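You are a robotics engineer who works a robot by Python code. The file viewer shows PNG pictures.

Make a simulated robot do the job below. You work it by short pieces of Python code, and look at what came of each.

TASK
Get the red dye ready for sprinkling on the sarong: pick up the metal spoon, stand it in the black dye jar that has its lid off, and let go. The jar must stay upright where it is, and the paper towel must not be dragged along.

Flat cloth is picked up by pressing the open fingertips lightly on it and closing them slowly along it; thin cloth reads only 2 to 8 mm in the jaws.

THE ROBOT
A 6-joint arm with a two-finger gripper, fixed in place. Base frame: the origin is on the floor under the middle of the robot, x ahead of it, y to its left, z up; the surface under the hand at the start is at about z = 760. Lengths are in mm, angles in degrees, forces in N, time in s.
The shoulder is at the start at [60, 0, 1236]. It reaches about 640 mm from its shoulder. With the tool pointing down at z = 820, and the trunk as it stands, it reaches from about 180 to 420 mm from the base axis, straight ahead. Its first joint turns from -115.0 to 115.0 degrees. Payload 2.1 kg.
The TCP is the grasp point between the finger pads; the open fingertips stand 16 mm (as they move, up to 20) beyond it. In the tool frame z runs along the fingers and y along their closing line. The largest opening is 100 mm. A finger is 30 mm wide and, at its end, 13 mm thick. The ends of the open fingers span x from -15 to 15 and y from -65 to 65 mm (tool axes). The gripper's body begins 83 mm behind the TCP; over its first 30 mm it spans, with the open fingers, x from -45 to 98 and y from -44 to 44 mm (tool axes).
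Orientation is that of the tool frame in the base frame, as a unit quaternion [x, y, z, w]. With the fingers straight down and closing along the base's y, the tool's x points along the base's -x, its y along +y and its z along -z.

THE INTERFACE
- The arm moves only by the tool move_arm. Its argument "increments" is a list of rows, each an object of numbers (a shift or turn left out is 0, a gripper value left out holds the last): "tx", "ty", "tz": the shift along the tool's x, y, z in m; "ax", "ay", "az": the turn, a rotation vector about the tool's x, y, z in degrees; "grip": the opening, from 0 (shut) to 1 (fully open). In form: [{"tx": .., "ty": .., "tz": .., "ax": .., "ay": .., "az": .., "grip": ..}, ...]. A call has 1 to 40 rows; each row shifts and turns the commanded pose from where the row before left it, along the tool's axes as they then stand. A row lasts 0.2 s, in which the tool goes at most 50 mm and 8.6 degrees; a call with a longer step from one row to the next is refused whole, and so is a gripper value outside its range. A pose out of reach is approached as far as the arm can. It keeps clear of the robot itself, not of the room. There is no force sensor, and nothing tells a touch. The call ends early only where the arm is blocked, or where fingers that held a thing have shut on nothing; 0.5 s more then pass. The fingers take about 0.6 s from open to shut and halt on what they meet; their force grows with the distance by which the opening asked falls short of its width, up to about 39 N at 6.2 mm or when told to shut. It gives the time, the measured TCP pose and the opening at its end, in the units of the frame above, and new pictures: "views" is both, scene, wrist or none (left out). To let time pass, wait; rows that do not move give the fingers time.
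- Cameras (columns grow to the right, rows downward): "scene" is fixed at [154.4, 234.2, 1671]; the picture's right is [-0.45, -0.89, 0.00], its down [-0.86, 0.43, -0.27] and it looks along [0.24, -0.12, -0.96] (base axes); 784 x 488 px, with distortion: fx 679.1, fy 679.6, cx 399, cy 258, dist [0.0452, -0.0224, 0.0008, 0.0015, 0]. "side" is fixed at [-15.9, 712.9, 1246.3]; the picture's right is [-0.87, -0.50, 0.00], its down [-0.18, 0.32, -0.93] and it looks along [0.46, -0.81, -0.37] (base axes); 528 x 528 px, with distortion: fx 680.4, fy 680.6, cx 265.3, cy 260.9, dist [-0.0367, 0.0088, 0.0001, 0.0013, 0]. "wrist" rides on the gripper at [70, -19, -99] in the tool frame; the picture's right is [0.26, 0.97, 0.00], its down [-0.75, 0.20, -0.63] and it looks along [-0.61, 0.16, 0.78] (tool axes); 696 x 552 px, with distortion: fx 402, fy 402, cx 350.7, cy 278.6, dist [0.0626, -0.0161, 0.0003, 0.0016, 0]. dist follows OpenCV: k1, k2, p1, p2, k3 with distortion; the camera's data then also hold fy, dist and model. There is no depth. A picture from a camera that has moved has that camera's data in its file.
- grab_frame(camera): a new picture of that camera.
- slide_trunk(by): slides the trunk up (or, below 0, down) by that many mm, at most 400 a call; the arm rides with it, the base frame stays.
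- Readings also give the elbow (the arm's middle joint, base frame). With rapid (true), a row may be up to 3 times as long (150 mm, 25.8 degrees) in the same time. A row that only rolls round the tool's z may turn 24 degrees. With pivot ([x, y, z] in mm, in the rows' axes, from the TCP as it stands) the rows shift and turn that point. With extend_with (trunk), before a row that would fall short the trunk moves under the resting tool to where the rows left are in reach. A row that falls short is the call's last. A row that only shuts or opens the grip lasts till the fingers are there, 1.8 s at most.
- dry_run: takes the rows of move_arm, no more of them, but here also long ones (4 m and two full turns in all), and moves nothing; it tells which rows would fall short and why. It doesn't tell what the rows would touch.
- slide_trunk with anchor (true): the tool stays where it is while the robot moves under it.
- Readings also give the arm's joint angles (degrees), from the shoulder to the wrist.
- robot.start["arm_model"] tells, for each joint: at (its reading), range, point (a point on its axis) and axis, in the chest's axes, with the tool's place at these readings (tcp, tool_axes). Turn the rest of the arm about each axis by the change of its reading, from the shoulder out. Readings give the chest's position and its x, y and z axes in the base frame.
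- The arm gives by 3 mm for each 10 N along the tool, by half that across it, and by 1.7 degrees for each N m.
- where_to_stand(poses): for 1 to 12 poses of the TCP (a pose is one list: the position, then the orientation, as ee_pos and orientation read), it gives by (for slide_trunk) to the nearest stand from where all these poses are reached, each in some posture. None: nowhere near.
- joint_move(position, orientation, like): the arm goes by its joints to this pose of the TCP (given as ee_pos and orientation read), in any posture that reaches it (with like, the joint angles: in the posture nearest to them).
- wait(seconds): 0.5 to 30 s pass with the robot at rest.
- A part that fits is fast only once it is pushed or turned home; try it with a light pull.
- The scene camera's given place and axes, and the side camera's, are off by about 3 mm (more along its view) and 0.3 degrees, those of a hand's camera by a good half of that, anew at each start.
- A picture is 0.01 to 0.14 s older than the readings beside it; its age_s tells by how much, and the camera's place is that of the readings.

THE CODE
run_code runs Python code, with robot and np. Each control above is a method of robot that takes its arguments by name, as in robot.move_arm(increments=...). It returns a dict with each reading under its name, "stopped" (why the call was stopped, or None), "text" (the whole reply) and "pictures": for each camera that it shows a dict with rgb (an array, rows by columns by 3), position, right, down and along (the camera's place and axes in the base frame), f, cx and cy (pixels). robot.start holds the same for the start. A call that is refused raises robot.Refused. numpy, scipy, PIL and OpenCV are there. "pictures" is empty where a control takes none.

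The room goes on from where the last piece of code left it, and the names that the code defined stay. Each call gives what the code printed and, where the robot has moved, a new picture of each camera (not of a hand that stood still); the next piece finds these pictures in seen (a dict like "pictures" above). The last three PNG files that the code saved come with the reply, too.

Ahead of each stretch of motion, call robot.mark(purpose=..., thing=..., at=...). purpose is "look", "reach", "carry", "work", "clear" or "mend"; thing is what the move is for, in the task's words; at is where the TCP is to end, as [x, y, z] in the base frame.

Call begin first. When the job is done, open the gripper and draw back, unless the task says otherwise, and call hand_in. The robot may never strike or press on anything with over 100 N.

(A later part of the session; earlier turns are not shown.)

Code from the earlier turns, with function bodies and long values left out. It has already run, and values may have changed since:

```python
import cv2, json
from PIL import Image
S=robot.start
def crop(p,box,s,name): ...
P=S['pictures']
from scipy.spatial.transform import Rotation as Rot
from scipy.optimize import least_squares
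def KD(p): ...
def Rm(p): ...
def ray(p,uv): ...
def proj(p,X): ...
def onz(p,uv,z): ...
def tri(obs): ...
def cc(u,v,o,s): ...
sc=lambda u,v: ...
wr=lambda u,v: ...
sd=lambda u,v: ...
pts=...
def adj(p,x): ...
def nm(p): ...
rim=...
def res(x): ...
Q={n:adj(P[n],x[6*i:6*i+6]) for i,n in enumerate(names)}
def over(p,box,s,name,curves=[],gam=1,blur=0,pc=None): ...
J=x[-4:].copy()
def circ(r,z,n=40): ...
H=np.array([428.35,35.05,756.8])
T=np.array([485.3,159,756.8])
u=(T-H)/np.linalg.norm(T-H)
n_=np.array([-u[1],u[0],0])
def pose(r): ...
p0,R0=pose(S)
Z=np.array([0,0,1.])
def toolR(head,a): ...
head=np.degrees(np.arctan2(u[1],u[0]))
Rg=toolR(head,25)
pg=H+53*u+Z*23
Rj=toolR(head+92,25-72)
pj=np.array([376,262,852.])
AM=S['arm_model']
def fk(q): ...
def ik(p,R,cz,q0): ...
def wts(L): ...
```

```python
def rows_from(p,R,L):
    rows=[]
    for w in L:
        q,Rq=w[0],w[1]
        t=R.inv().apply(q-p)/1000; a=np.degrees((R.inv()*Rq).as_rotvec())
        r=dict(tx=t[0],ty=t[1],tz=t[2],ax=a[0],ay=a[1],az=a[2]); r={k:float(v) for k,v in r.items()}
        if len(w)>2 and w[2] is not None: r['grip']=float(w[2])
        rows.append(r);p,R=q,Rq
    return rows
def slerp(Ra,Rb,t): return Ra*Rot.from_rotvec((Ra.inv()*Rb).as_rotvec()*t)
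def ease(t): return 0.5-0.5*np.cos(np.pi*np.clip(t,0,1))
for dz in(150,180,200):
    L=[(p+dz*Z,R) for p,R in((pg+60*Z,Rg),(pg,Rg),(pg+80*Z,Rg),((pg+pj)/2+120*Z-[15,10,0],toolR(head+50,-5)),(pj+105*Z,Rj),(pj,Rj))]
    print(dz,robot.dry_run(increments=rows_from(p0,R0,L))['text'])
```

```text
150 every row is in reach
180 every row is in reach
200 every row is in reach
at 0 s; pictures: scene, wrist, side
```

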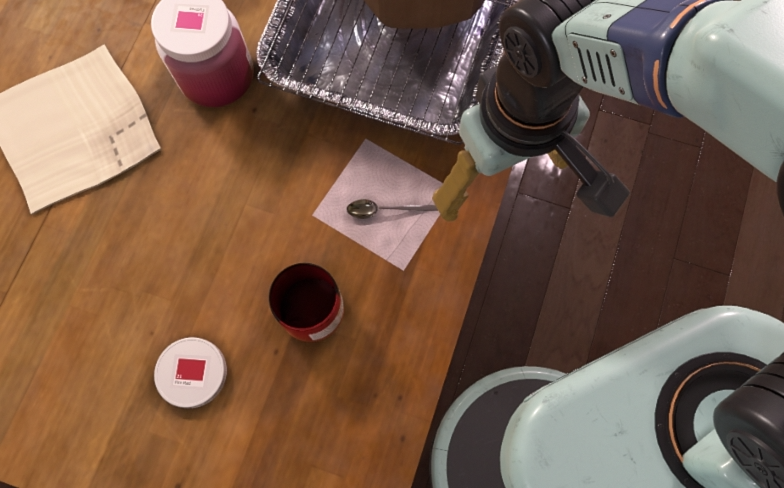

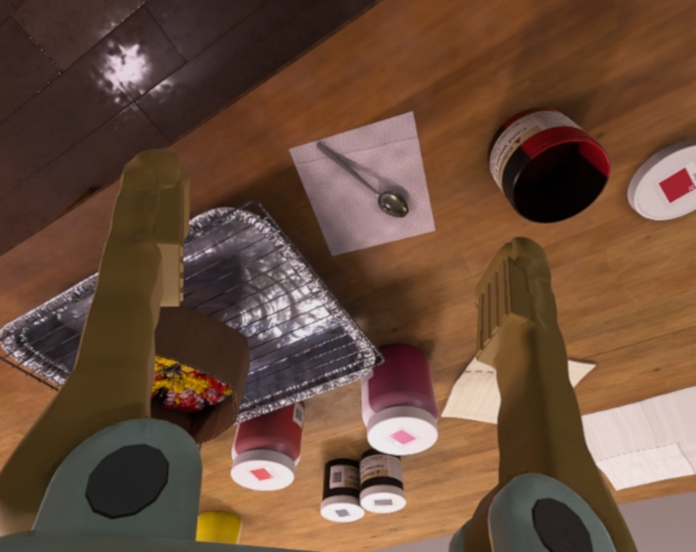

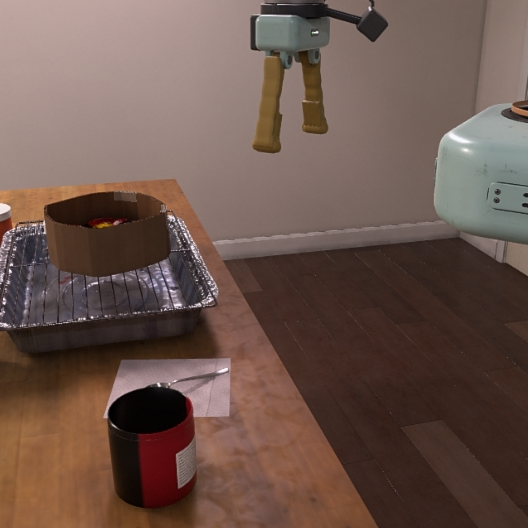

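```python
robot.mark(purpose="reach",thing="metal spoon",at=[float(v) for v in pg])
r1=robot.slide_trunk(by=-180);print(r1['text'])
W1=robot.grab_frame(camera='wrist')
p,R=pose(r1)
ppre=pg+45*Z
N=15;L=[]
for i in range(1,N+1):
    t=ease(i/N); c=np.array([ppre[0]-10,ppre[1]-5,p[2]-15])
    L.append(((1-t)**2*p+2*t*(1-t)*c+t*t*ppre,slerp(R,Rg,t),1-0.76*min(1,i/10)))
r2=robot.move_arm(increments=rows_from(p,R,L),views='both');print(r2['text']);print(ppre,Rg.as_quat())
```

```text
t: 2.7
ee_pos: [329.0, 45.3, 921.3]
orientation: [0.0, 1.0, 0.001, 0.001]
opening: 100.0
joint angles: [-9.8, 19.7, 0.0, 111.4, 0.0, 48.9, 9.7]
elbow: [161.3, 15.1, 1253.0]
trunk travel left (down, up): [-691.0, 299.0]
chest position: [0.5, -0.1, 1057.2]
chest axes: [[1.0, 0.0, 0.0001], [0.0, 1.0, -0.0001], [-0.0001, 0.0001, 1.0]]
t: 6.2
ee_pos: [452.0, 83.9, 824.8]
orientation: [-0.527, 0.822, 0.117, 0.181]
opening: 23.5
joint angles: [0.0, 55.6, 0.0, 82.9, 39.3, 37.3, -96.2]
elbow: [256.6, 1.1, 1158.7]
joints allow a turn about the tool's z of: [270.0, -70.0]
trunk travel left (down, up): [-691.0, 299.0]
chest position: [0.6, -0.1, 1057.2]
chest axes: [[1.0, 0.0, -0.0001], [0.0, 1.0, 0.0], [0.0001, 0.0, 1.0]]
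[450.48  83.21 824.8 ] [-0.53  0.82  0.12  0.18]
at 6 s; pictures: scene, wrist, side
```

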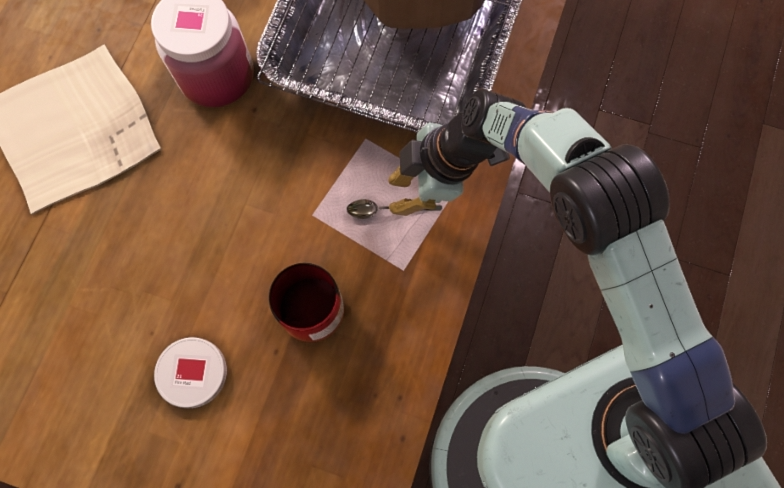

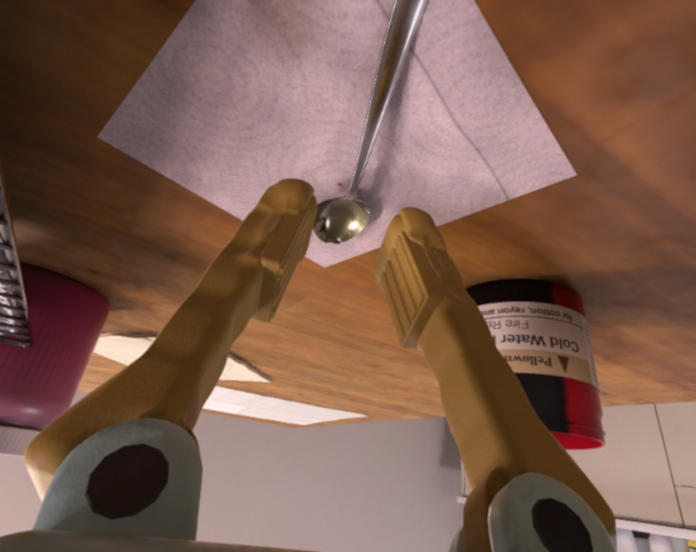

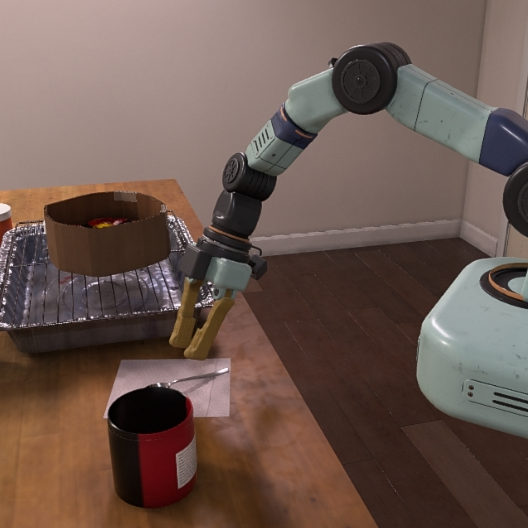

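```python
w0=P['wrist'];w1=W1['pictures']['wrist'];w2=seen['wrist'];sd2=seen['side'];sc2=seen['scene']
print(W1.keys(),W1['text'])
g=robot.grab_frame(camera='wrist');print(g['text'])
for w in(w1,r2['pictures']['wrist'],w2): print({k:v for k,v in w.items() if k!='rgb'})
Image.fromarray(w1['rgb']).save('a.png')
over(w2,(260,0,470,280),4,'b.png')
over(sd2,(140,270,260,400),8,'c.png',[],0.7)
```

```text
dict_keys(['stopped', 'text', 'taken', 'pictures']) taken
taken
{'position': array([ 260.1,   27.8, 1022.3]), 'right': array([-0.26,  0.97, -0.  ]), 'down': array([0.75, 0.2 , 0.63]), 'along': array([ 0.61,  0.16, -0.78]), 'f': 402.0, 'cx': 350.7, 'cy': 278.6, 'fy': 402.0, 'dist': array([ 0.06, -0.02,  0.  ,  0.  ,  0.  ]), 'model': 'radial', 'age_s': 0.028}
{'position': array([425.4, -18.5, 885.6]), 'right': array([-0.98,  0.19, -0.11]), 'down': array([-0.01,  0.46,  0.89]), 'along': array([ 0.22,  0.87, -0.45]), 'f': 402.0, 'cx': 350.7, 'cy': 278.6, 'fy': 402.0, 'dist': array([ 0.06, -0.02,  0.  ,  0.  ,  0.  ]), 'model': 'radial', 'age_s': 0.044}
{'position': array([425.4, -18.5, 885.6]), 'right': array([-0.98,  0.19, -0.11]), 'down': array([-0.01,  0.46,  0.89]), 'along': array([ 0.22,  0.87, -0.45]), 'f': 402.0, 'cx': 350.7, 'cy': 278.6, 'fy': 402.0, 'dist': array([ 0.06, -0.02,  0.  ,  0.  ,  0.  ]), 'model': 'radial', 'age_s': 0.044}
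at 6 s; pictures: a.png, b.png, c.png
```

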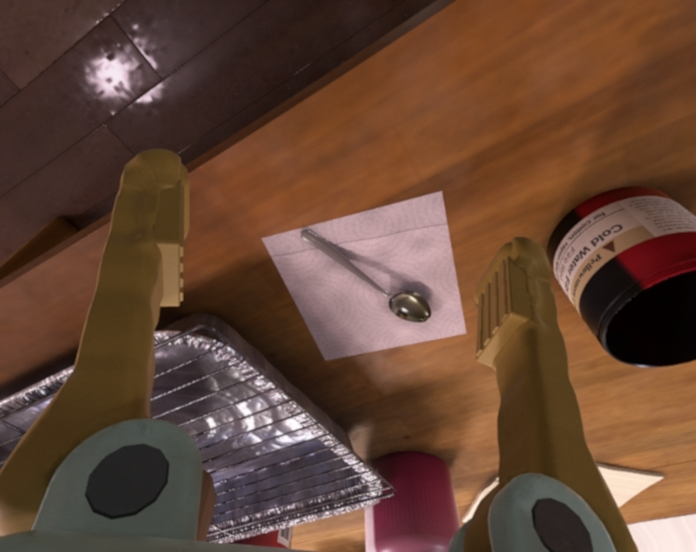

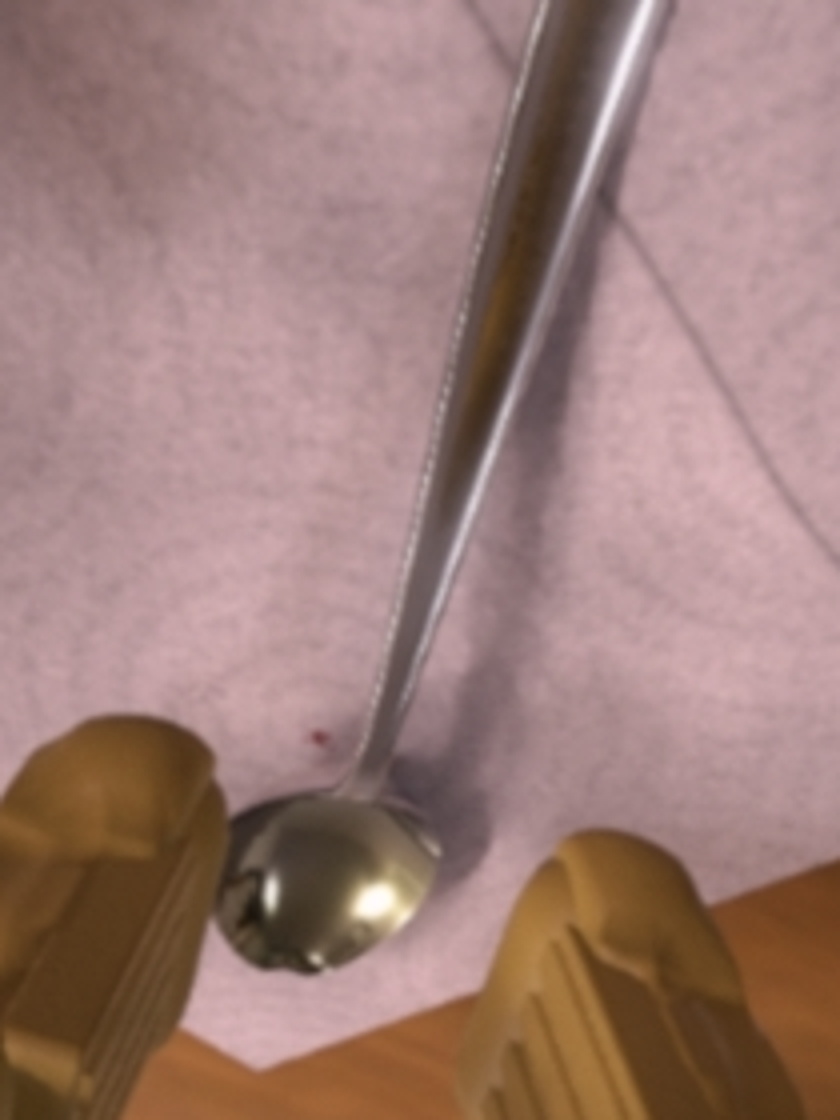

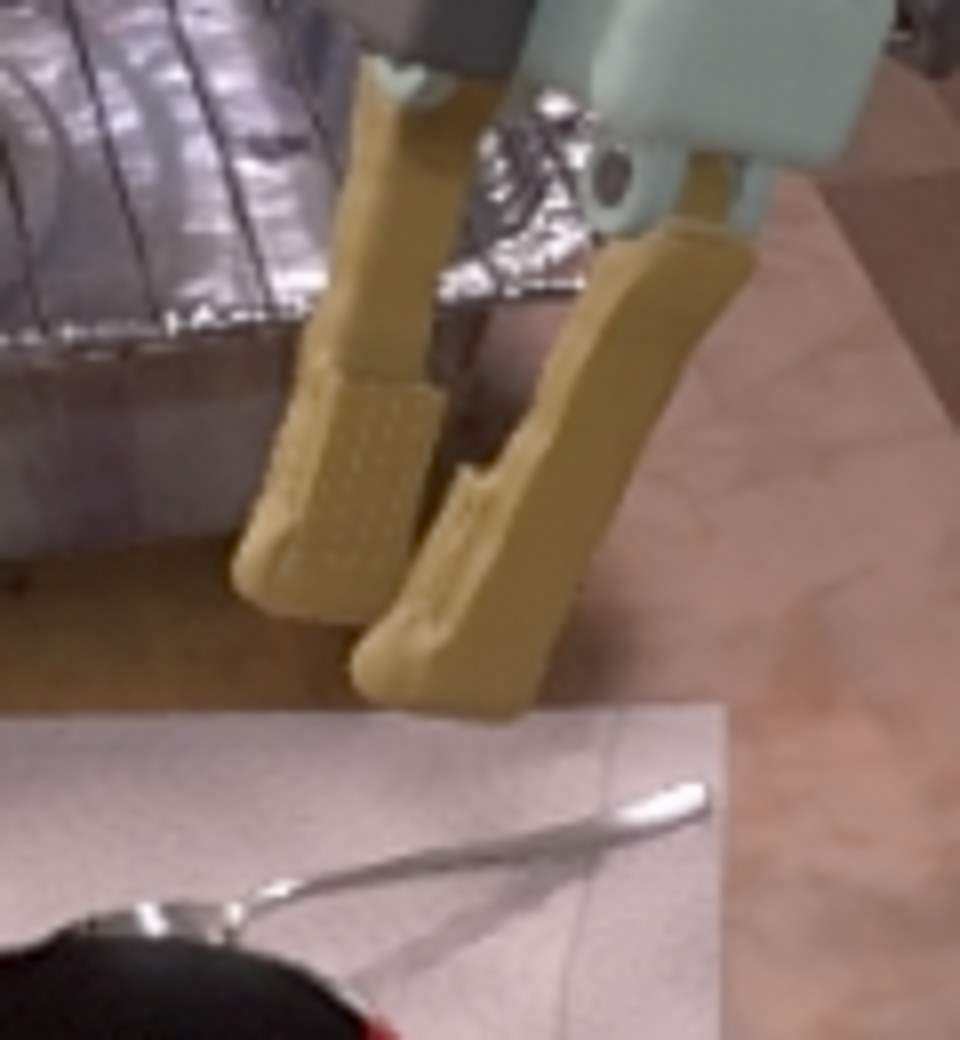

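```python
from scipy.ndimage import map_coordinates,gaussian_filter1d
def edge(p,a,b,f0=.08,f1=.5):
    im=p['rgb'][...,2].astype(float);a=np.array(a,float);b=np.array(b,float);d=(b-a)/np.linalg.norm(b-a);nn=np.array([-d[1],d[0]])
    ts=np.arange(-4,4.01,.1);E=[]
    for f in np.linspace(f0,f1,30):
        c=a+(b-a)*f;q=c+ts[:,None]*nn;v=map_coordinates(im,[q[:,1],q[:,0]],order=1)
        gq=np.abs(gaussian_filter1d(v,8,order=1));E.append(q[gq.argmax()])
    l=cv2.fitLine(np.array(E,np.float32),cv2.DIST_HUBER,0,.01,.01).ravel();return l
def corner(p,c,a,b,fa=.5,fb=.5):
    l1=edge(p,c,a,.06,fa);l2=edge(p,c,b,.06,fb)
    t=np.linalg.solve(np.c_[l1[:2],-l2[:2]],l2[2:]-l1[2:]);return l1[2:]+t[0]*l1[:2]
rough={'w0':dict(A=pts['A'][1][1],B=pts['B'][1][1],C=pts['C'][1][1],D=pts['D'][0][1]),
'w1':dict(A=(326,360),B=(466,333),C=(442,191),D=(262,238)),
'w2':dict(A=(98,136),B=(325,267),C=(576,175)),
'sc':dict(A=pts['A'][0][1],B=pts['B'][0][1],C=pts['C'][0][1])}
cams=dict(w0=w0,w1=w1,w2=w2,sc=P['scene'],sd=P['side'])
obs=[]
for cn,rg in rough.items():
    for k in rg:
        i='ABCD'.index(k);nb=[]
        for kk in('ABCD'[i-1],'ABCD'[(i+1)%4]):
            nb.append(rg[kk] if kk in rg else ({'A':(195,0),'C':(475,0)}[k] if cn=='w2' else proj(Q['scene'],[444.3,5.2,756.8])[0]))
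        c=corner(cams[cn],rg[k],*nb);obs.append((cn,k,c,.3));print(cn,k,c,c-rg[k])
for k in 'ABC': obs.append(('sd',k,np.array(pts[k][2][1]),.5))
obs.append(('sd','D',np.array(pts['D'][1][1]),.5))
for k in('rimseam1','rimseam2'):
    for cn,(p_,uv) in zip(('sc','w0','sd'),pts[k]): obs.append((cn,k,np.array(uv),1.))
ks=['A','B','C','D','rimseam1','rimseam2']
def adjw(p,m,e=np.zeros(6)):
    Rc=Rm(p).T;return adj(p,np.r_[Rc@m[:3],Rc@m[3:]]+e)
def build(x):
    C={'sc':adj(cams['sc'],x[0:6]),'sd':adj(cams['sd'],x[6:12])}
    for i,cn in enumerate(('w0','w1','w2')): C[cn]=adjw(cams[cn],x[12:18],x[18+6*i:24+6*i])
    return C
def res2(x):
    C=build(x);X=dict(zip(ks,x[36:54].reshape(-1,3)));r=[]
    for cn,k,uv,sg in obs: r+=list((proj(C[cn],X[k])[0]-uv)/sg)
    sig=np.r_[[2.5]*3,[.2]*3,[2.5]*3,[.2]*3,[1.3]*3,[.12]*3,([.4]*3+[.06]*3)*3]
    r+=list(x[:36]/sig);zz=np.array([X[k][2] for k in'ABCD']);r+=list((zz-zz.mean())/.15)
    j=x[-4:]
    for p,uv in rim:
        Y=onz(C[{'scene':'sc','wrist':'w0','side':'sd'}[nm(p)]],uv,j[2]); r.append((np.hypot(*(Y[:2]-j[:2]))-j[3])/1.0)
    return np.array(r)
s2=least_squares(res2,np.r_[np.zeros(36),np.array([tri(pts[k])[0] for k in ks]).ravel(),J])
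x2=s2.x;C=build(x2);print(x2[:36].reshape(6,6));print(x2[36:54].reshape(-1,3),x2[-4:]);print(s2.fun[:2*len(obs)])
print('sd',np.sqrt(np.diag(np.linalg.inv(s2.jac.T@s2.jac)))[36:])
over(w1,(280,210,450,340),7,'a.png')
```

```text
w0 A [331.43 255.77] [-0.69  0.14]
w0 B [435.26 230.26] [0.39 0.13]
w0 C [412.57 110.44] [-0.05 -0.18]
w0 D [288.03 148.68] [-0.84 -0.19]
w1 A [324.82 360.47] [-1.18  0.47]
w1 B [466.23 333.18] [0.23 0.18]
w1 C [441.55 190.15] [-0.45 -0.85]
w1 D [260.55 237.76] [-1.45 -0.24]
w2 A [ 96.28 136.53] [-1.72  0.53]
w2 B [324.15 267.27] [-0.85  0.27]
w2 C [576.76 174.7 ] [ 0.76 -0.3 ]
sc A [365.15 137.92] [-0.45 -0.28]
sc B [311.49 214.77] [-0.31 -0.03]
sc C [403.18 270.37] [-0.22 -0.03]
[[ 1.23  2.59  0.51  0.08 -0.13  0.22]
 [ 0.14 -0.82 -0.17 -0.01  0.05 -0.01]
 [ 1.86 -0.85 -1.92 -0.08  0.04  0.01]
 [ 0.27 -0.07 -0.05 -0.   -0.04 -0.02]
 [-0.28  0.28  0.02  0.02  0.03  0.03]
 [-0.03 -0.25  0.03  0.   -0.01 -0.  ]]
[[573.53  87.51 760.4 ]
 [499.7  207.1  760.4 ]
 [369.   126.51 760.4 ]
 [442.77   6.75 760.41]
 [358.51 301.8  848.74]
 [358.83 223.93 847.33]] [374.49 262.81 848.68  42.66]
[ 0.29  0.04 -0.53  0.07  0.08  0.55  0.37 -0.18  0.09  0.05  0.06 -0.35
  0.65  0.05 -0.33 -0.    0.01 -0.13 -0.29  0.5   0.14 -0.26 -0.3  -0.17
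  0.18  0.25  0.67 -0.55  0.55 -0.46  0.06  0.79 -0.18 -0.03 -0.48  0.18
  0.32  0.22 -0.   -0.03 -0.32 -0.08 -0.45  0.   -0.24 -1.09 -0.88 -0.63]
sd [0.8  0.77 1.34 0.68 0.75 1.34 0.61 0.65 1.33 0.69 0.77 1.34 0.87 0.97
 1.53 0.89 0.94 1.62 0.71 0.75 1.27 0.23]
at 6 s; pictures: a.png
```

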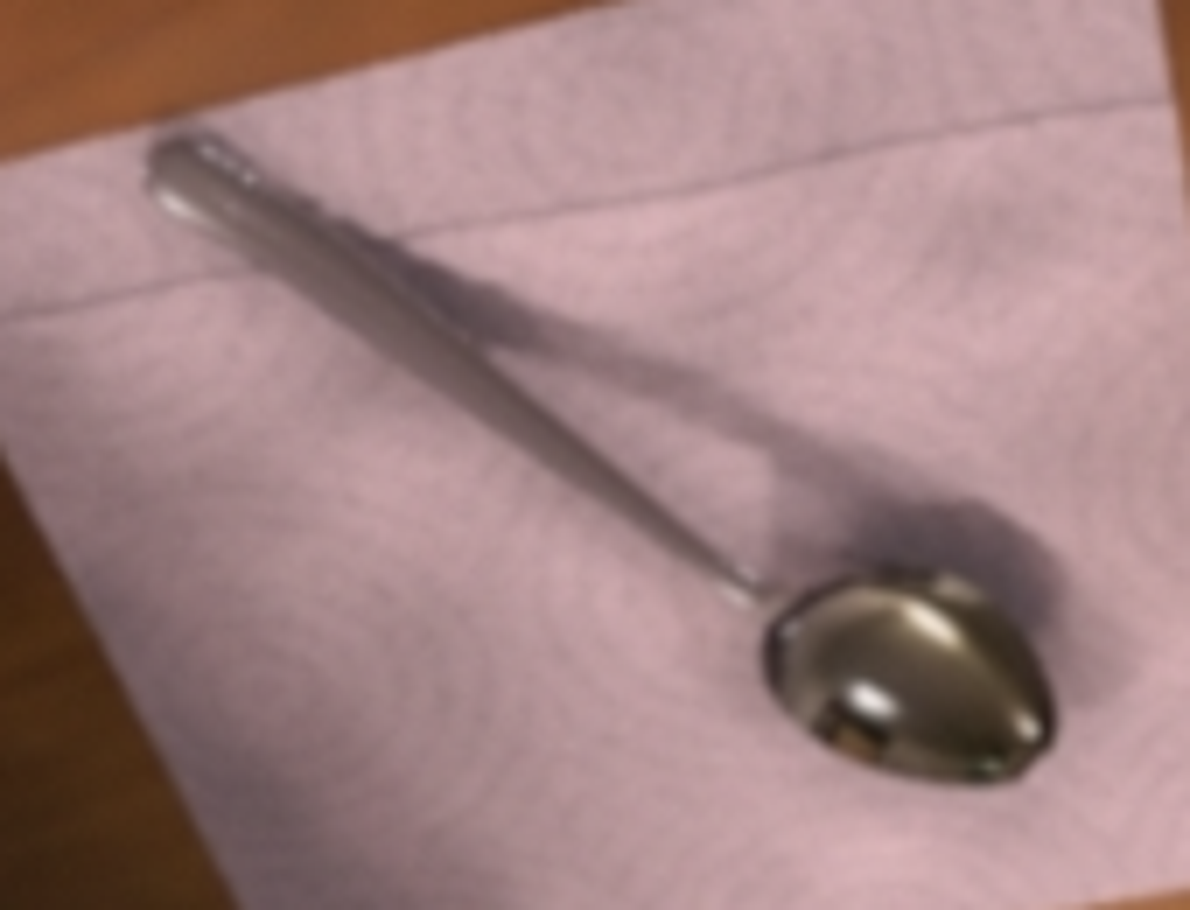

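```python
def sph(n=1500):
    i=np.arange(n)+.5;ph=np.arccos(1-2*i/n);th=np.pi*(1+5**.5)*i
    return np.c_[np.cos(th)*np.sin(ph),np.sin(th)*np.sin(ph),np.cos(ph)]
def tipm(op,sg):
    y=op/2*1.04+6.5;z=-75+np.sqrt(88.5**2-(y-31.8)**2)
    return np.vstack([sph()*6.5+[xx,sg*y,z] for xx in(-8.5,8.5)])
def sil(cam,X):
    uv=proj(cam,X).astype(np.float32);return X[cv2.convexHull(uv,returnPoints=False).ravel()]
p2,R2=pose(r2)
def withrgb(c,p): q=dict(c);q['rgb']=p['rgb'];return q
over(C['w2'],(230,160,470,300),5,'a.png',[(sil(C['w2'],p2+R2.apply(tipm(23.5,sg))),'cyan') for sg in(1,-1)]+[(sil(C['w2'],p2+R2.apply(tipm(23.5,sg))+Rm(w2).T@x2[12:15]),'red') for sg in(1,-1)],0.7)
over(withrgb(C['sd'],sd2),(160,320,220,370),16,'b.png',[(sil(C['sd'],p2+R2.apply(tipm(23.5,sg))),'cyan') for sg in(1,-1)],0.7)
over(C['sd'],(240,100,340,165),12,'c.png',[(sil(C['sd'],p0+R0.apply(tipm(100,sg))),'cyan') for sg in(1,-1)],0.7)
# handle centre line
cl=np.array([cc(*q,(260,0),4) for q in[(601,0),(545,200),(492,350),(446,500),(401,650),(373,750),(362,785)]])
from scipy.spatial import cKDTree
dense=np.vstack([np.linspace(cl[i],cl[i+1],200) for i in range(len(cl)-1)]);tree=cKDTree(dense)
prof=[]
for uv in [(1050,268),(950,285),(850,305),(750,320),(650,338),(560,356),(490,372),(420,405)]:
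    q=cc(*uv,(140,355),14);Xs=np.array([onz(C['sd'],q,z) for z in np.arange(755,780,.1)]);X=Xs[tree.query(proj(C['w2'],Xs))[0].argmin()]
    prof.append(X);print(X,((X-H)@u).round(1),((X-H)@n_).round(1),(proj(C['w1'],X)[0]-(280,210)+.5)*7)
print(tri([(C['w1'],cc(160,152,(280,210),7)),(C['sd'],cc(1240,200,(140,355),14))]))
print(tri([(C['w1'],cc(1042,762,(280,210),7)),(C['w2'],cc(295,972,(260,0),4)),(C['sc'],pts['tip'][0][1])]))
```

```text
[436.26  56.39 762.4 ] 22.7 1.7 [315.82 257.61]
[440.88  66.58 764.5 ] 33.9 1.8 [393.88 320.11]
[445.48  76.59 766.2 ] 44.9 1.8 [468.96 378.84]
[449.83  86.67 768.6 ] 55.9 2.0 [543.95 438.64]
[454.15  96.57 770.6 ] 66.7 2.2 [616.19 494.92]
[457.78 105.63 772.4 ] 76.4 2.7 [682.26 543.41]
[460.65 112.52 773.5 ] 83.9 3.0 [731.43 578.99]
[463.74 119.17 772.6 ] 91.2 3.0 [776.26 603.93]
(array([426.95,  36.97, 762.65]), [array([-0., -0.]), array([-0.,  0.])])
(array([481.5 , 160.18, 770.97]), [array([-0.1, -0.1]), array([-1.3,  0.5]), array([0.2, 0.5])])
at 6 s; pictures: a.png, b.png, c.png
```

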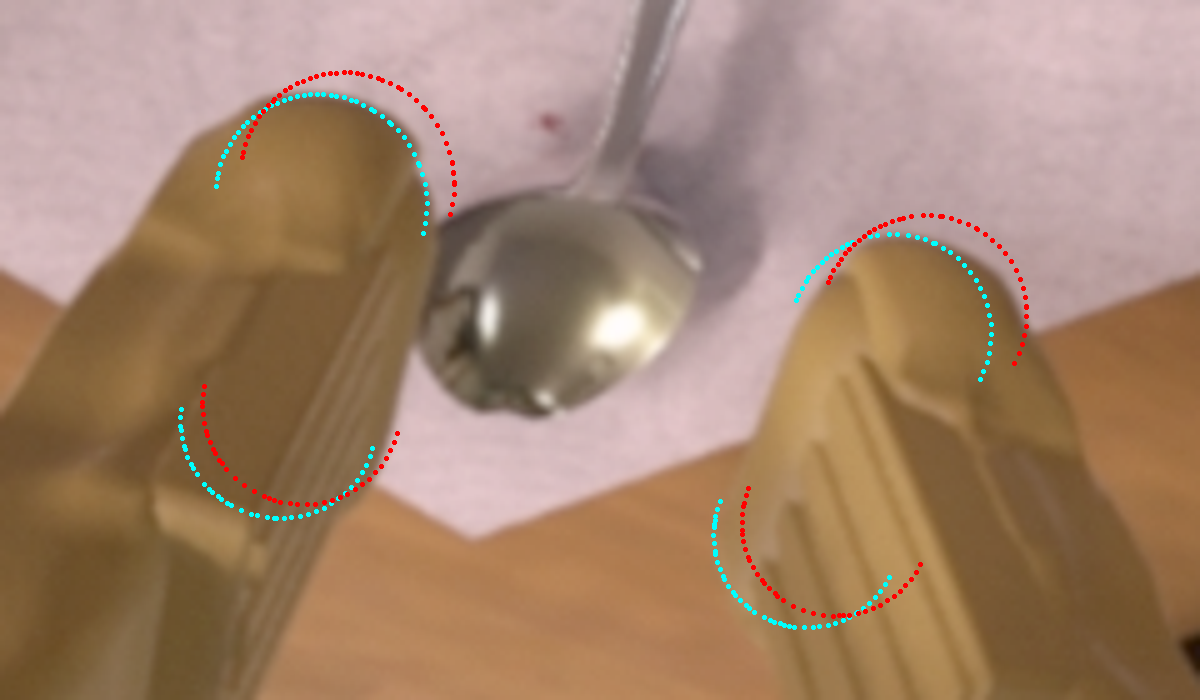

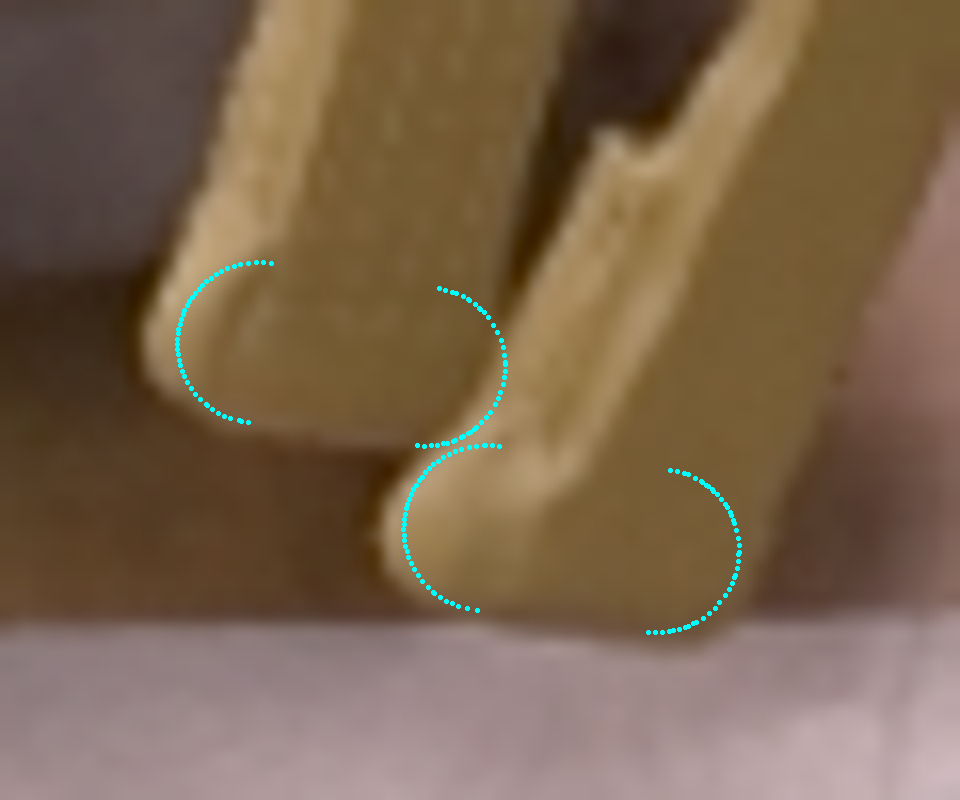

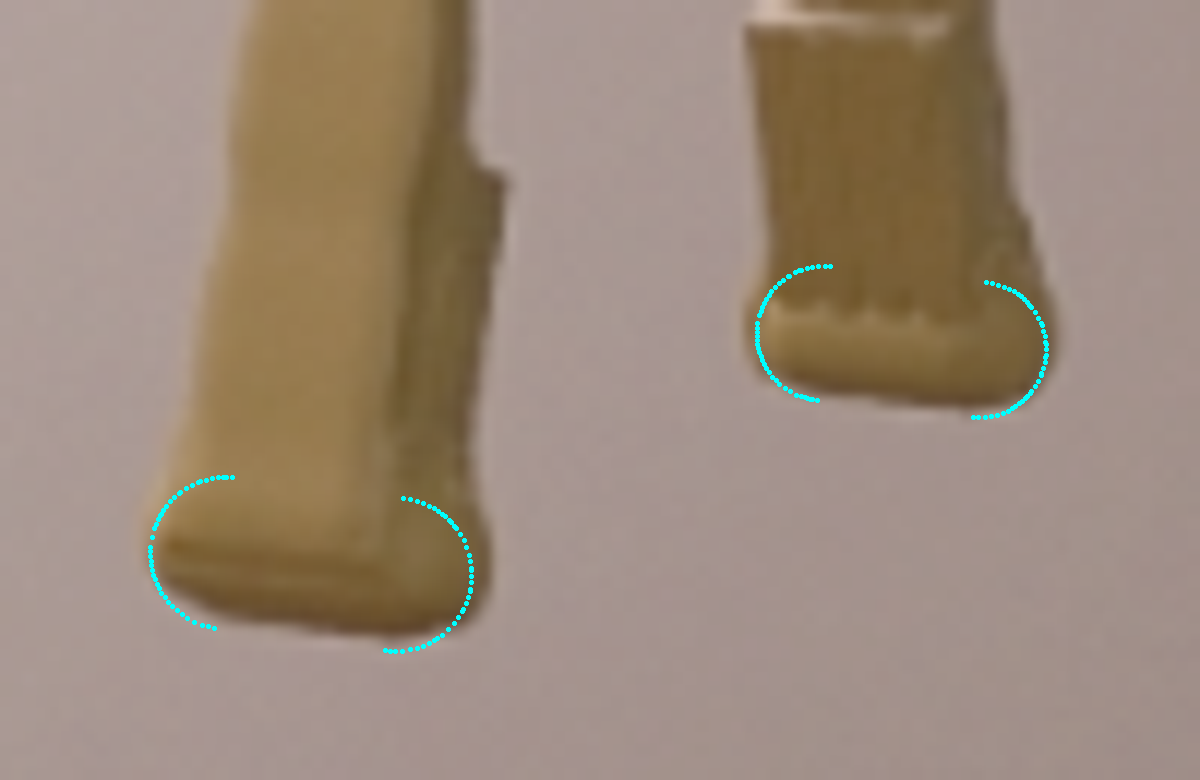

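```python
ZT=760.4;J=x2[-4:].copy()
prof=np.array(prof)
H=np.array([427.6,36.6,ZT]);u=np.array([461.0-427.6,112.4-36.6,0]);u/=np.linalg.norm(u);n_=np.array([-u[1],u[0],0]);head=np.degrees(np.arctan2(u[1],u[0]));print(head,(prof-H)@n_,(prof-H)@u,(np.array([481.5,160.2,771])-H)@np.c_[u,n_,Z])
def finger(op):
    out=[]
    for sg in(1,-1):
        yc=op/2+6.5;zc=-75+np.sqrt(89.3**2-(yc-31.8)**2)
        out+= [sph(80)*6.8+[xx,sg*yc,zc] for xx in(-9,9)]
        for f in np.linspace(0,1,40):
            zz=zc+(-75-zc)*f;yo=yc+8+(46-yc-8)*f;w=15-4*min(1,f*3)
            out.append(np.array([[a,sg*b,zz] for a in(-w,w) for b in(yo,yo-13)]))
    return np.vstack(out)
ss=np.array([0,11,22,33,44,55,66,76,83,90,95]);hh=np.array([2.2,1.5,2,4,5.8,8.2,10.2,12,13.1,12.2,10]);ww=np.array([4,5,5,5,4.5,4,3.3,2.6,2.2,2.2,3])
sx=np.linspace(0,95,50);th=np.linspace(0,2*np.pi,40)
SP=np.vstack([np.c_[sx,sg*np.interp(sx,ss,ww),np.interp(sx,ss,hh)-1] for sg in(1,-1)]+[np.c_[115+20*k*np.cos(th),14*k*np.sin(th),np.full(40,9.5*k**2.5)] for k in(1,.85,.6,.3)])
SPW=H+SP@np.array([u,n_,Z])
def clear(X):
    r=np.hypot(X[:,0]-J[0],X[:,1]-J[1]);return np.where(X[:,2]>J[2],np.hypot(r-41.5,X[:,2]-J[2])-1.2,40.3-r).min()
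for a in(22,26,30):
  for s_ in(52,58):
    Rg=toolR(head,a);pg=H+s_*u;pg[2]=ZT+1.2-Rg.apply(finger(7))[:,2].min()
    spt=Rg.inv().apply(SPW-pg);F=finger(17)
    o=[]
    for b in(18,24,30,35):
        Rj=toolR(head+92,a-90+b);uj=np.array([np.cos(np.radians(head+92)),np.sin(np.radians(head+92)),0])
        zz=765-Rj.apply(spt)[:,2].min();best=max((clear(np.vstack([Rj.apply(F),Rj.apply(spt)])+np.r_[J[:2],zz]+d*uj),d) for d in range(-30,20))
        low=Rj.apply(spt)[Rj.apply(spt)[:,2].argmin()]@uj+best[1]
        o.append((b,round(best[0],1),best[1],round(low),round(zz)))
    print(a,s_,pg[2].round(1),o)
```

```text
66.22011524503638 [ 0.05 -0.06 -0.24 -0.15 -0.12  0.22  0.37  0.23] [21.6  32.79 43.8  54.78 65.58 75.34 82.8  90.13] [134.84   0.51  10.6 ]
22 52 782.5 [(18, np.float64(5.8), -7, 7, 848), (24, np.float64(5.9), -6, 16, 846), (30, np.float64(5.9), -6, 25, 843), (35, np.float64(4.4), -2, 35, 840)]
22 58 782.5 [(18, np.float64(3.0), -10, 2, 842), (24, np.float64(3.6), -9, 11, 840), (30, np.float64(3.6), -7, 21, 838), (35, np.float64(1.9), -3, 31, 835)]
26 52 782.7 [(18, np.float64(6.5), -5, 8, 848), (24, np.float64(6.6), -5, 17, 846), (30, np.float64(6.7), -5, 25, 843), (35, np.float64(4.9), -2, 35, 840)]
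26 58 782.7 [(18, np.float64(3.9), -8, 4, 842), (24, np.float64(4.6), -7, 13, 841), (30, np.float64(4.3), -6, 21, 838), (35, np.float64(2.7), -1, 33, 835)]
30 52 782.8 [(18, np.float64(7.2), -4, 9, 848), (24, np.float64(7.3), -4, 18, 846), (30, np.float64(7.4), -4, 26, 843), (35, np.float64(4.9), -2, 35, 840)]
30 58 782.8 [(18, np.float64(4.9), -7, 5, 842), (24, np.float64(5.4), -6, 14, 841), (30, np.float64(5.0), -4, 23, 838), (35, np.float64(3.4), 0, 34, 835)]
at 6 s; pictures: none, as the robot has not moved
```

```python
Rg=toolR(head,25);pg=H+53.5*u;pg[2]=784.5
robot.mark(purpose="reach",thing="metal spoon",at=[float(v) for v in pg])
p=p2+0.6*n_;R=R2;N=8
L=[(p+(pg-p)*ease(i/N),slerp(R,Rg,ease(i/N)),0.19) for i in range(1,N+1)]
r3=robot.move_arm(increments=rows_from(p,R,L),views='both');print(r3['text'],pg)
w3=robot.grab_frame(camera='wrist')['pictures']['wrist'];sd3=robot.grab_frame(camera='side')['pictures']['side']
over(w3,(220,120,500,340),4,'a.png',[],0.7)
over(sd3,(150,330,240,400),12,'b.png',[],0.8)
```

```text
t: 8.3
ee_pos: [448.9, 84.4, 785.0]
orientation: [-0.534, 0.818, 0.12, 0.179]
opening: 18.6
joint angles: [0.0, 63.2, 0.0, 80.3, 43.5, 34.1, -102.3]
elbow: [267.3, 1.1, 1129.4]
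joints allow a turn about the tool's z of: [270.0, -70.0]
trunk travel left (down, up): [-691.0, 299.0]
chest position: [0.5, 0.0, 1057.2]
chest axes: [[1.0, 0.0, 0.0], [0.0, 1.0, -0.0002], [0.0, 0.0002, 1.0]] [449.17  85.56 784.5 ]
at 8 s; pictures: scene, wrist, side, a.png, b.png
```

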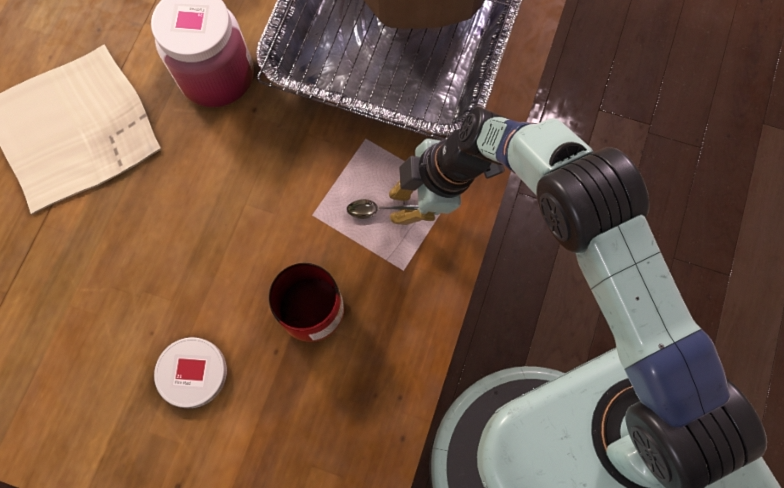

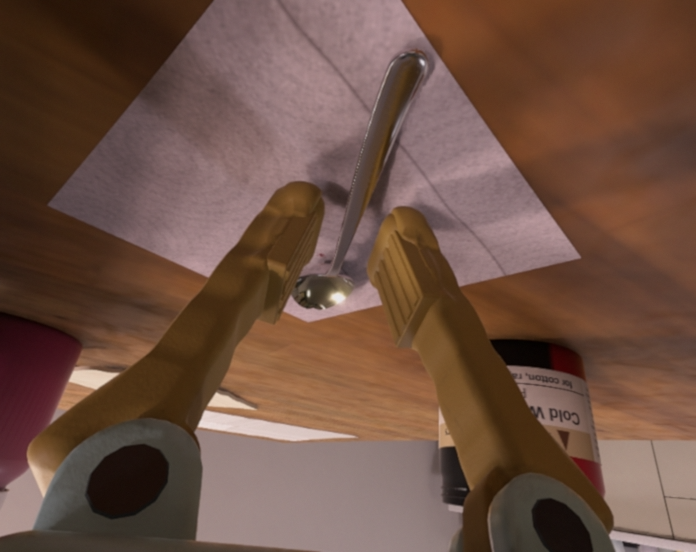

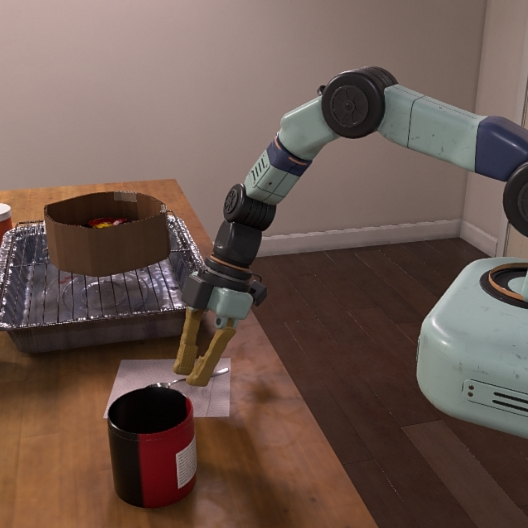

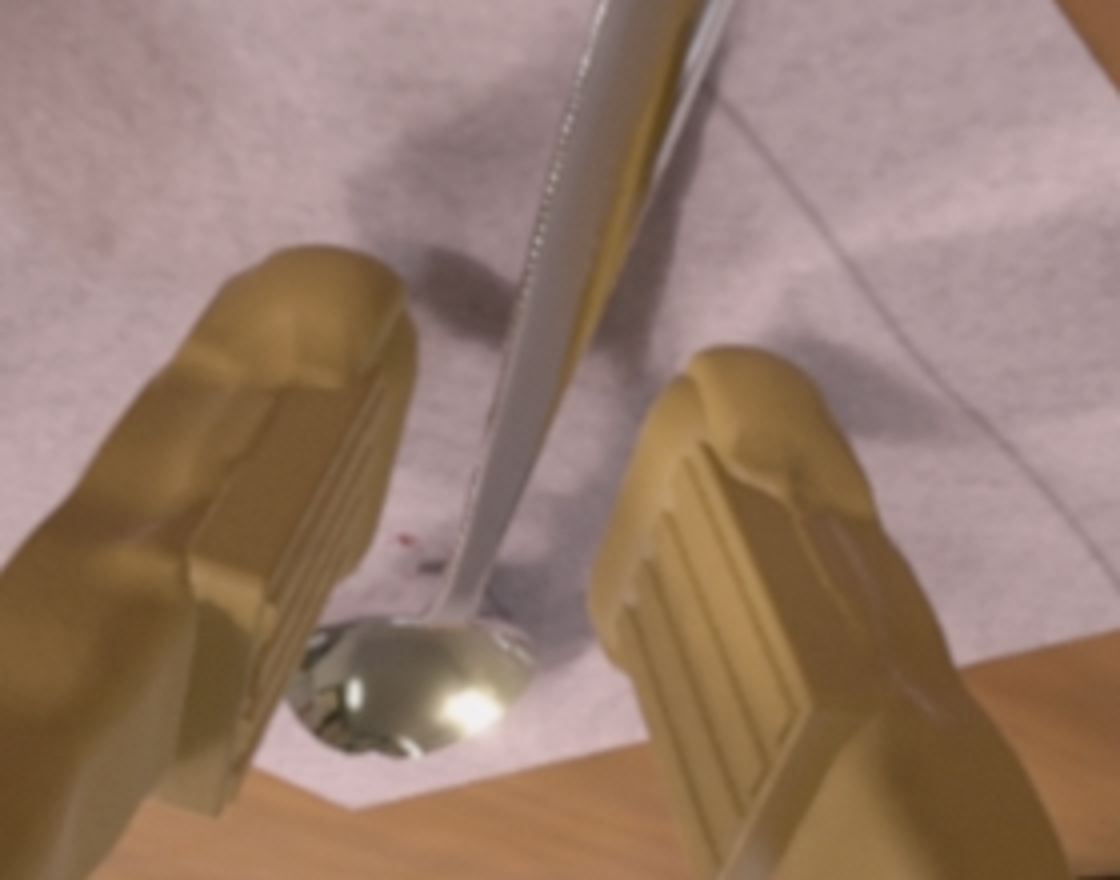

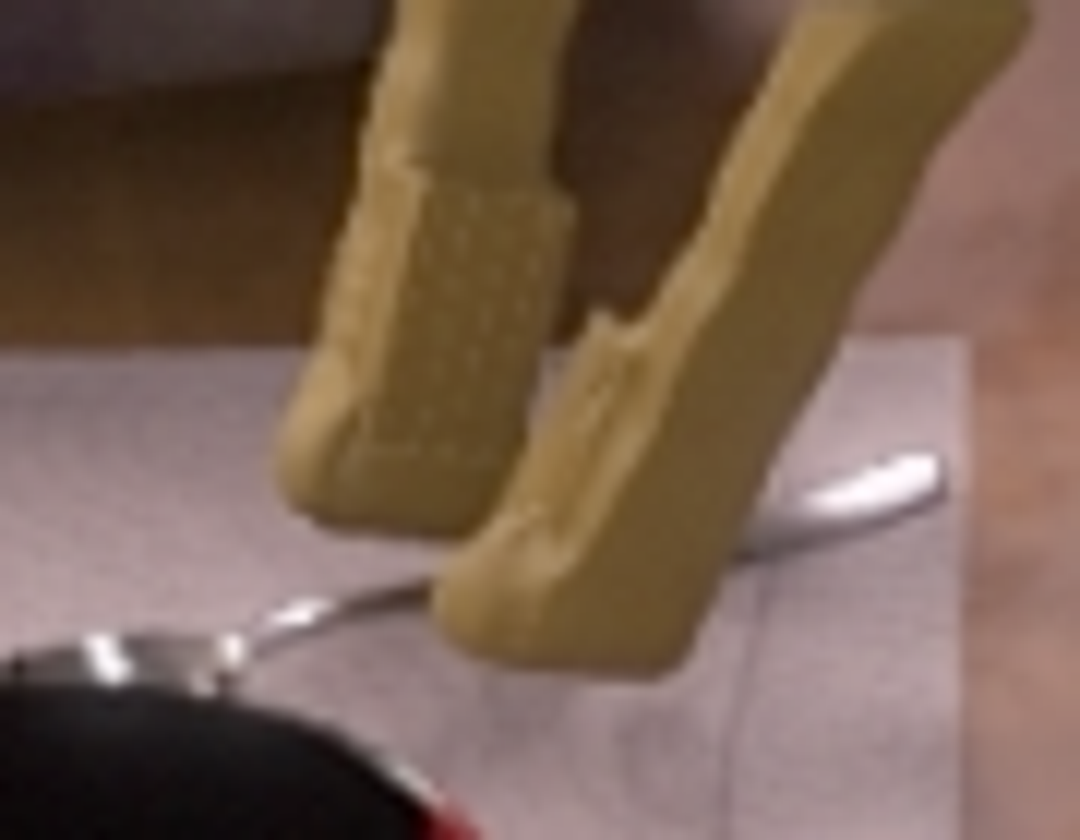

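```python
p3,R3=pose(r3);c3=adjw(w3,x2[12:18])
XT=dict(zip(ks,x2[36:54].reshape(-1,3)))
cs={'A':corner(w3,(47,204),(214,0),(308,322)),'B':corner(w3,(308,322),(47,204),(581,258),.09,.25),'C':corner(w3,(581,258),(402,0),(308,322),.5,.4)}
for k,v in cs.items(): print(k,v,proj(c3,XT[k]))
def sh(X,l): return np.c_[X[:,:2]+(X[:,2:3]-ZT)*l,np.full(len(X),ZT)]
# light direction from the spoon's shadow
a_=onz(C['w1'],cc(690,405,(280,210),7),ZT)-H;print('handle shadow',a_@u,a_@n_)
a_=onz(C['w1'],cc(800,465,(280,210),7),ZT)-H;print('handle shadow',a_@u,a_@n_)
a_=onz(C['w1'],cc(1065,590,(280,210),7),ZT)-H;print('bowl shadow end',a_@u,a_@n_)
l=(1.15*n_-0.05*u)[:2]
over(C['w1'],(280,210,450,340),7,'a.png',[(sh(SPW,l),'cyan'),(SPW,'yellow')])
cv=[(SPW,'yellow')]
for dz,col in((-2,'lime'),(0,'cyan'),(2,'red')):
    for sg in(1,-1):
        X=p3+R3.apply(tipm(18.6,sg));d=X.mean(0)-c3['position'];X=X+d*dz/d[2]
        cv.append((sil(c3,sh(X,l)),col))
        if dz==0: cv.append((sil(c3,X),'white'));print('model gap',X[:,2].min()-ZT)
over(c3,(270,150,480,270),6,'b.png',cv,0.8)
```

```text
A [ 46.44 205.02] [[ 44.76 206.19]]
B [307.61 321.93] [[305.99 322.23]]
C [580.9  257.63] [[576.52 257.84]]
handle shadow 69.22110605907655 9.574467487678435
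handle shadow 85.4534297952809 11.003110790405207
bowl shadow end 124.46053813016857 16.884358653466595
model gap 3.6287485601028493
model gap 3.46236161309173
at 8 s; pictures: a.png, b.png
```

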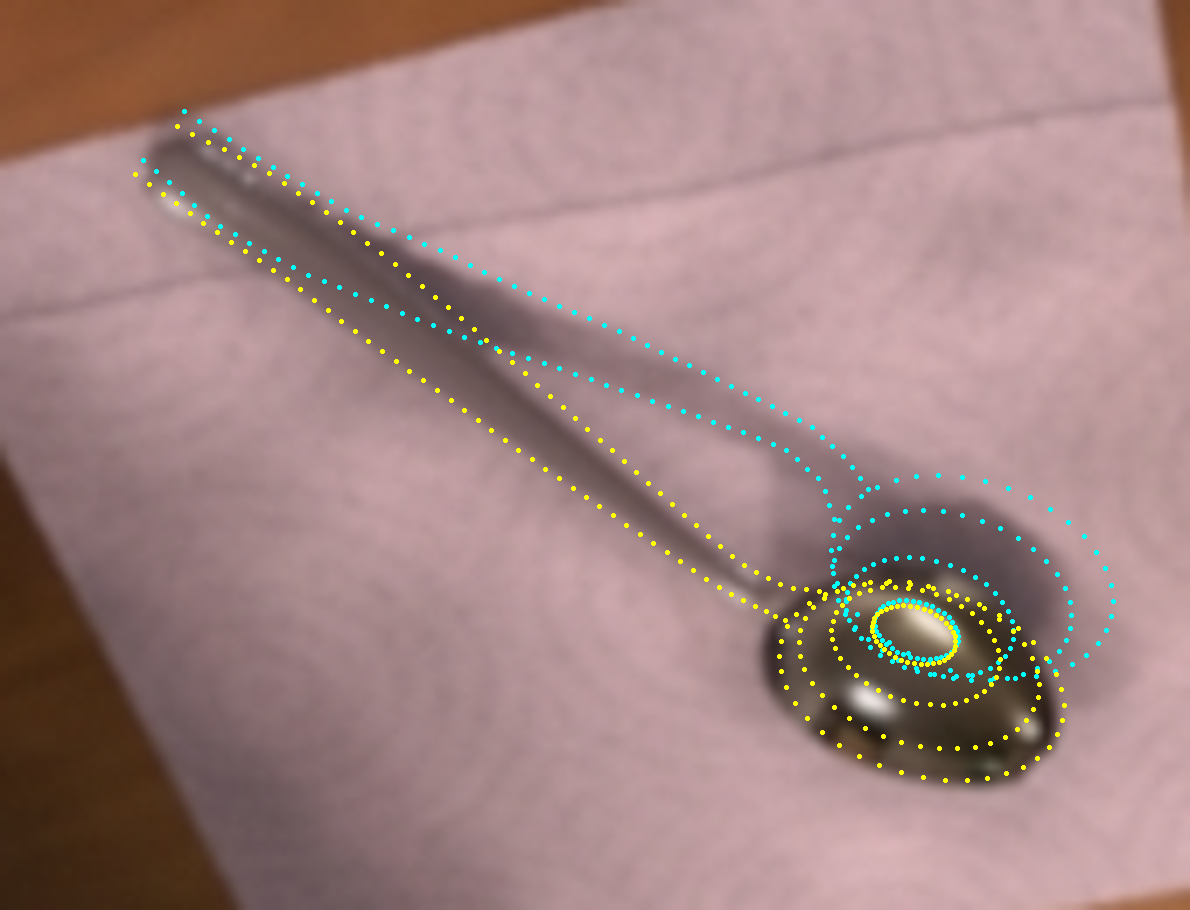

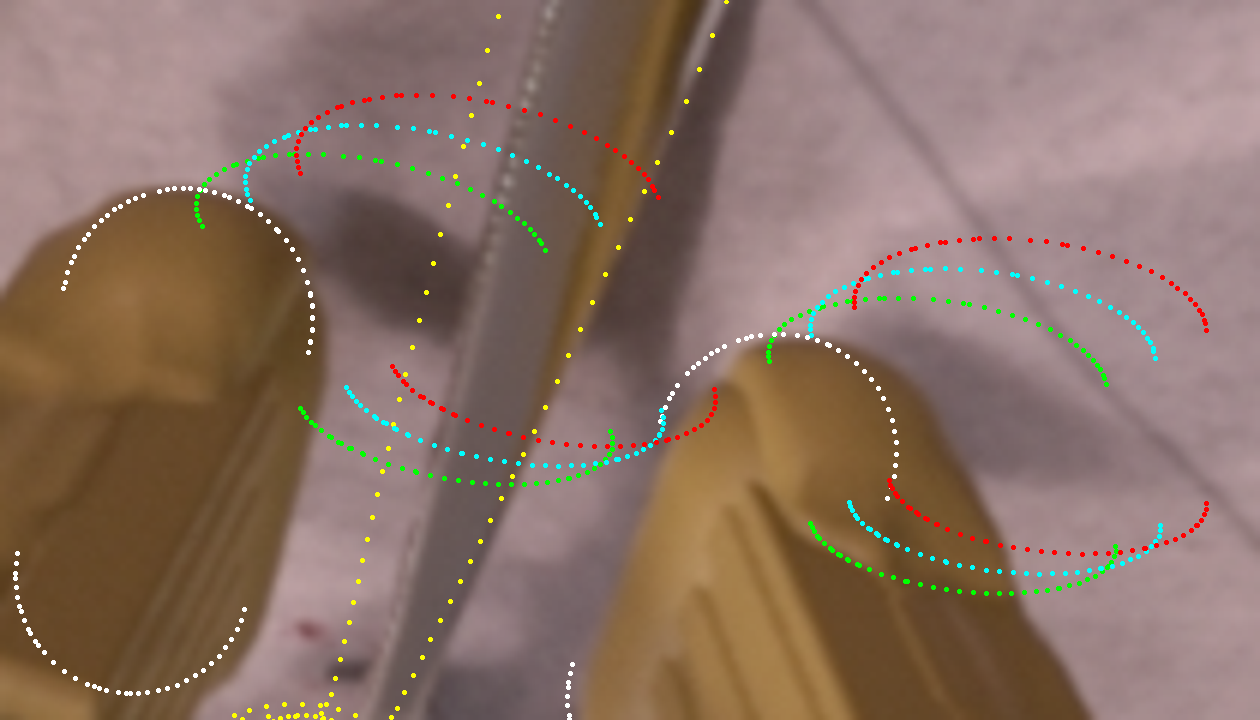

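```python
pg2=pg-2.2*Z
robot.mark(purpose="reach",thing="metal spoon",at=[float(v) for v in pg2])
L=[(pg-0.8*Z,Rg,.14),(pg-1.6*Z,Rg,.09),(pg2,Rg,.04),(pg2,Rg,0.0)]
r4=robot.move_arm(increments=rows_from(pg,Rg,L));print(r4['text'])
w4=robot.grab_frame(camera='wrist')['pictures']['wrist'];sd4=robot.grab_frame(camera='side')['pictures']['side']
over(w4,(220,120,500,340),4,'a.png',[],0.7)
over(sd4,(150,330,240,400),12,'b.png',[],0.8)
```

```text
t: 11.1
ee_pos: [448.7, 84.2, 785.1]
orientation: [-0.533, 0.818, 0.117, 0.18]
opening: 0.0
joint angles: [0.0, 63.2, 0.0, 80.2, 43.4, 34.0, -102.3]
elbow: [270.2, 0.0, 1127.5]
joints allow a turn about the tool's z of: [270.0, -70.0]
trunk travel left (down, up): [-691.0, 299.0]
chest position: [-1.4, -0.6, 1056.6]
chest axes: [[1.0, -0.0001, 0.0011], [0.0001, 1.0, 0.0002], [-0.0011, -0.0002, 1.0]]
at 11 s; pictures: scene, wrist, side, a.png, b.png
```

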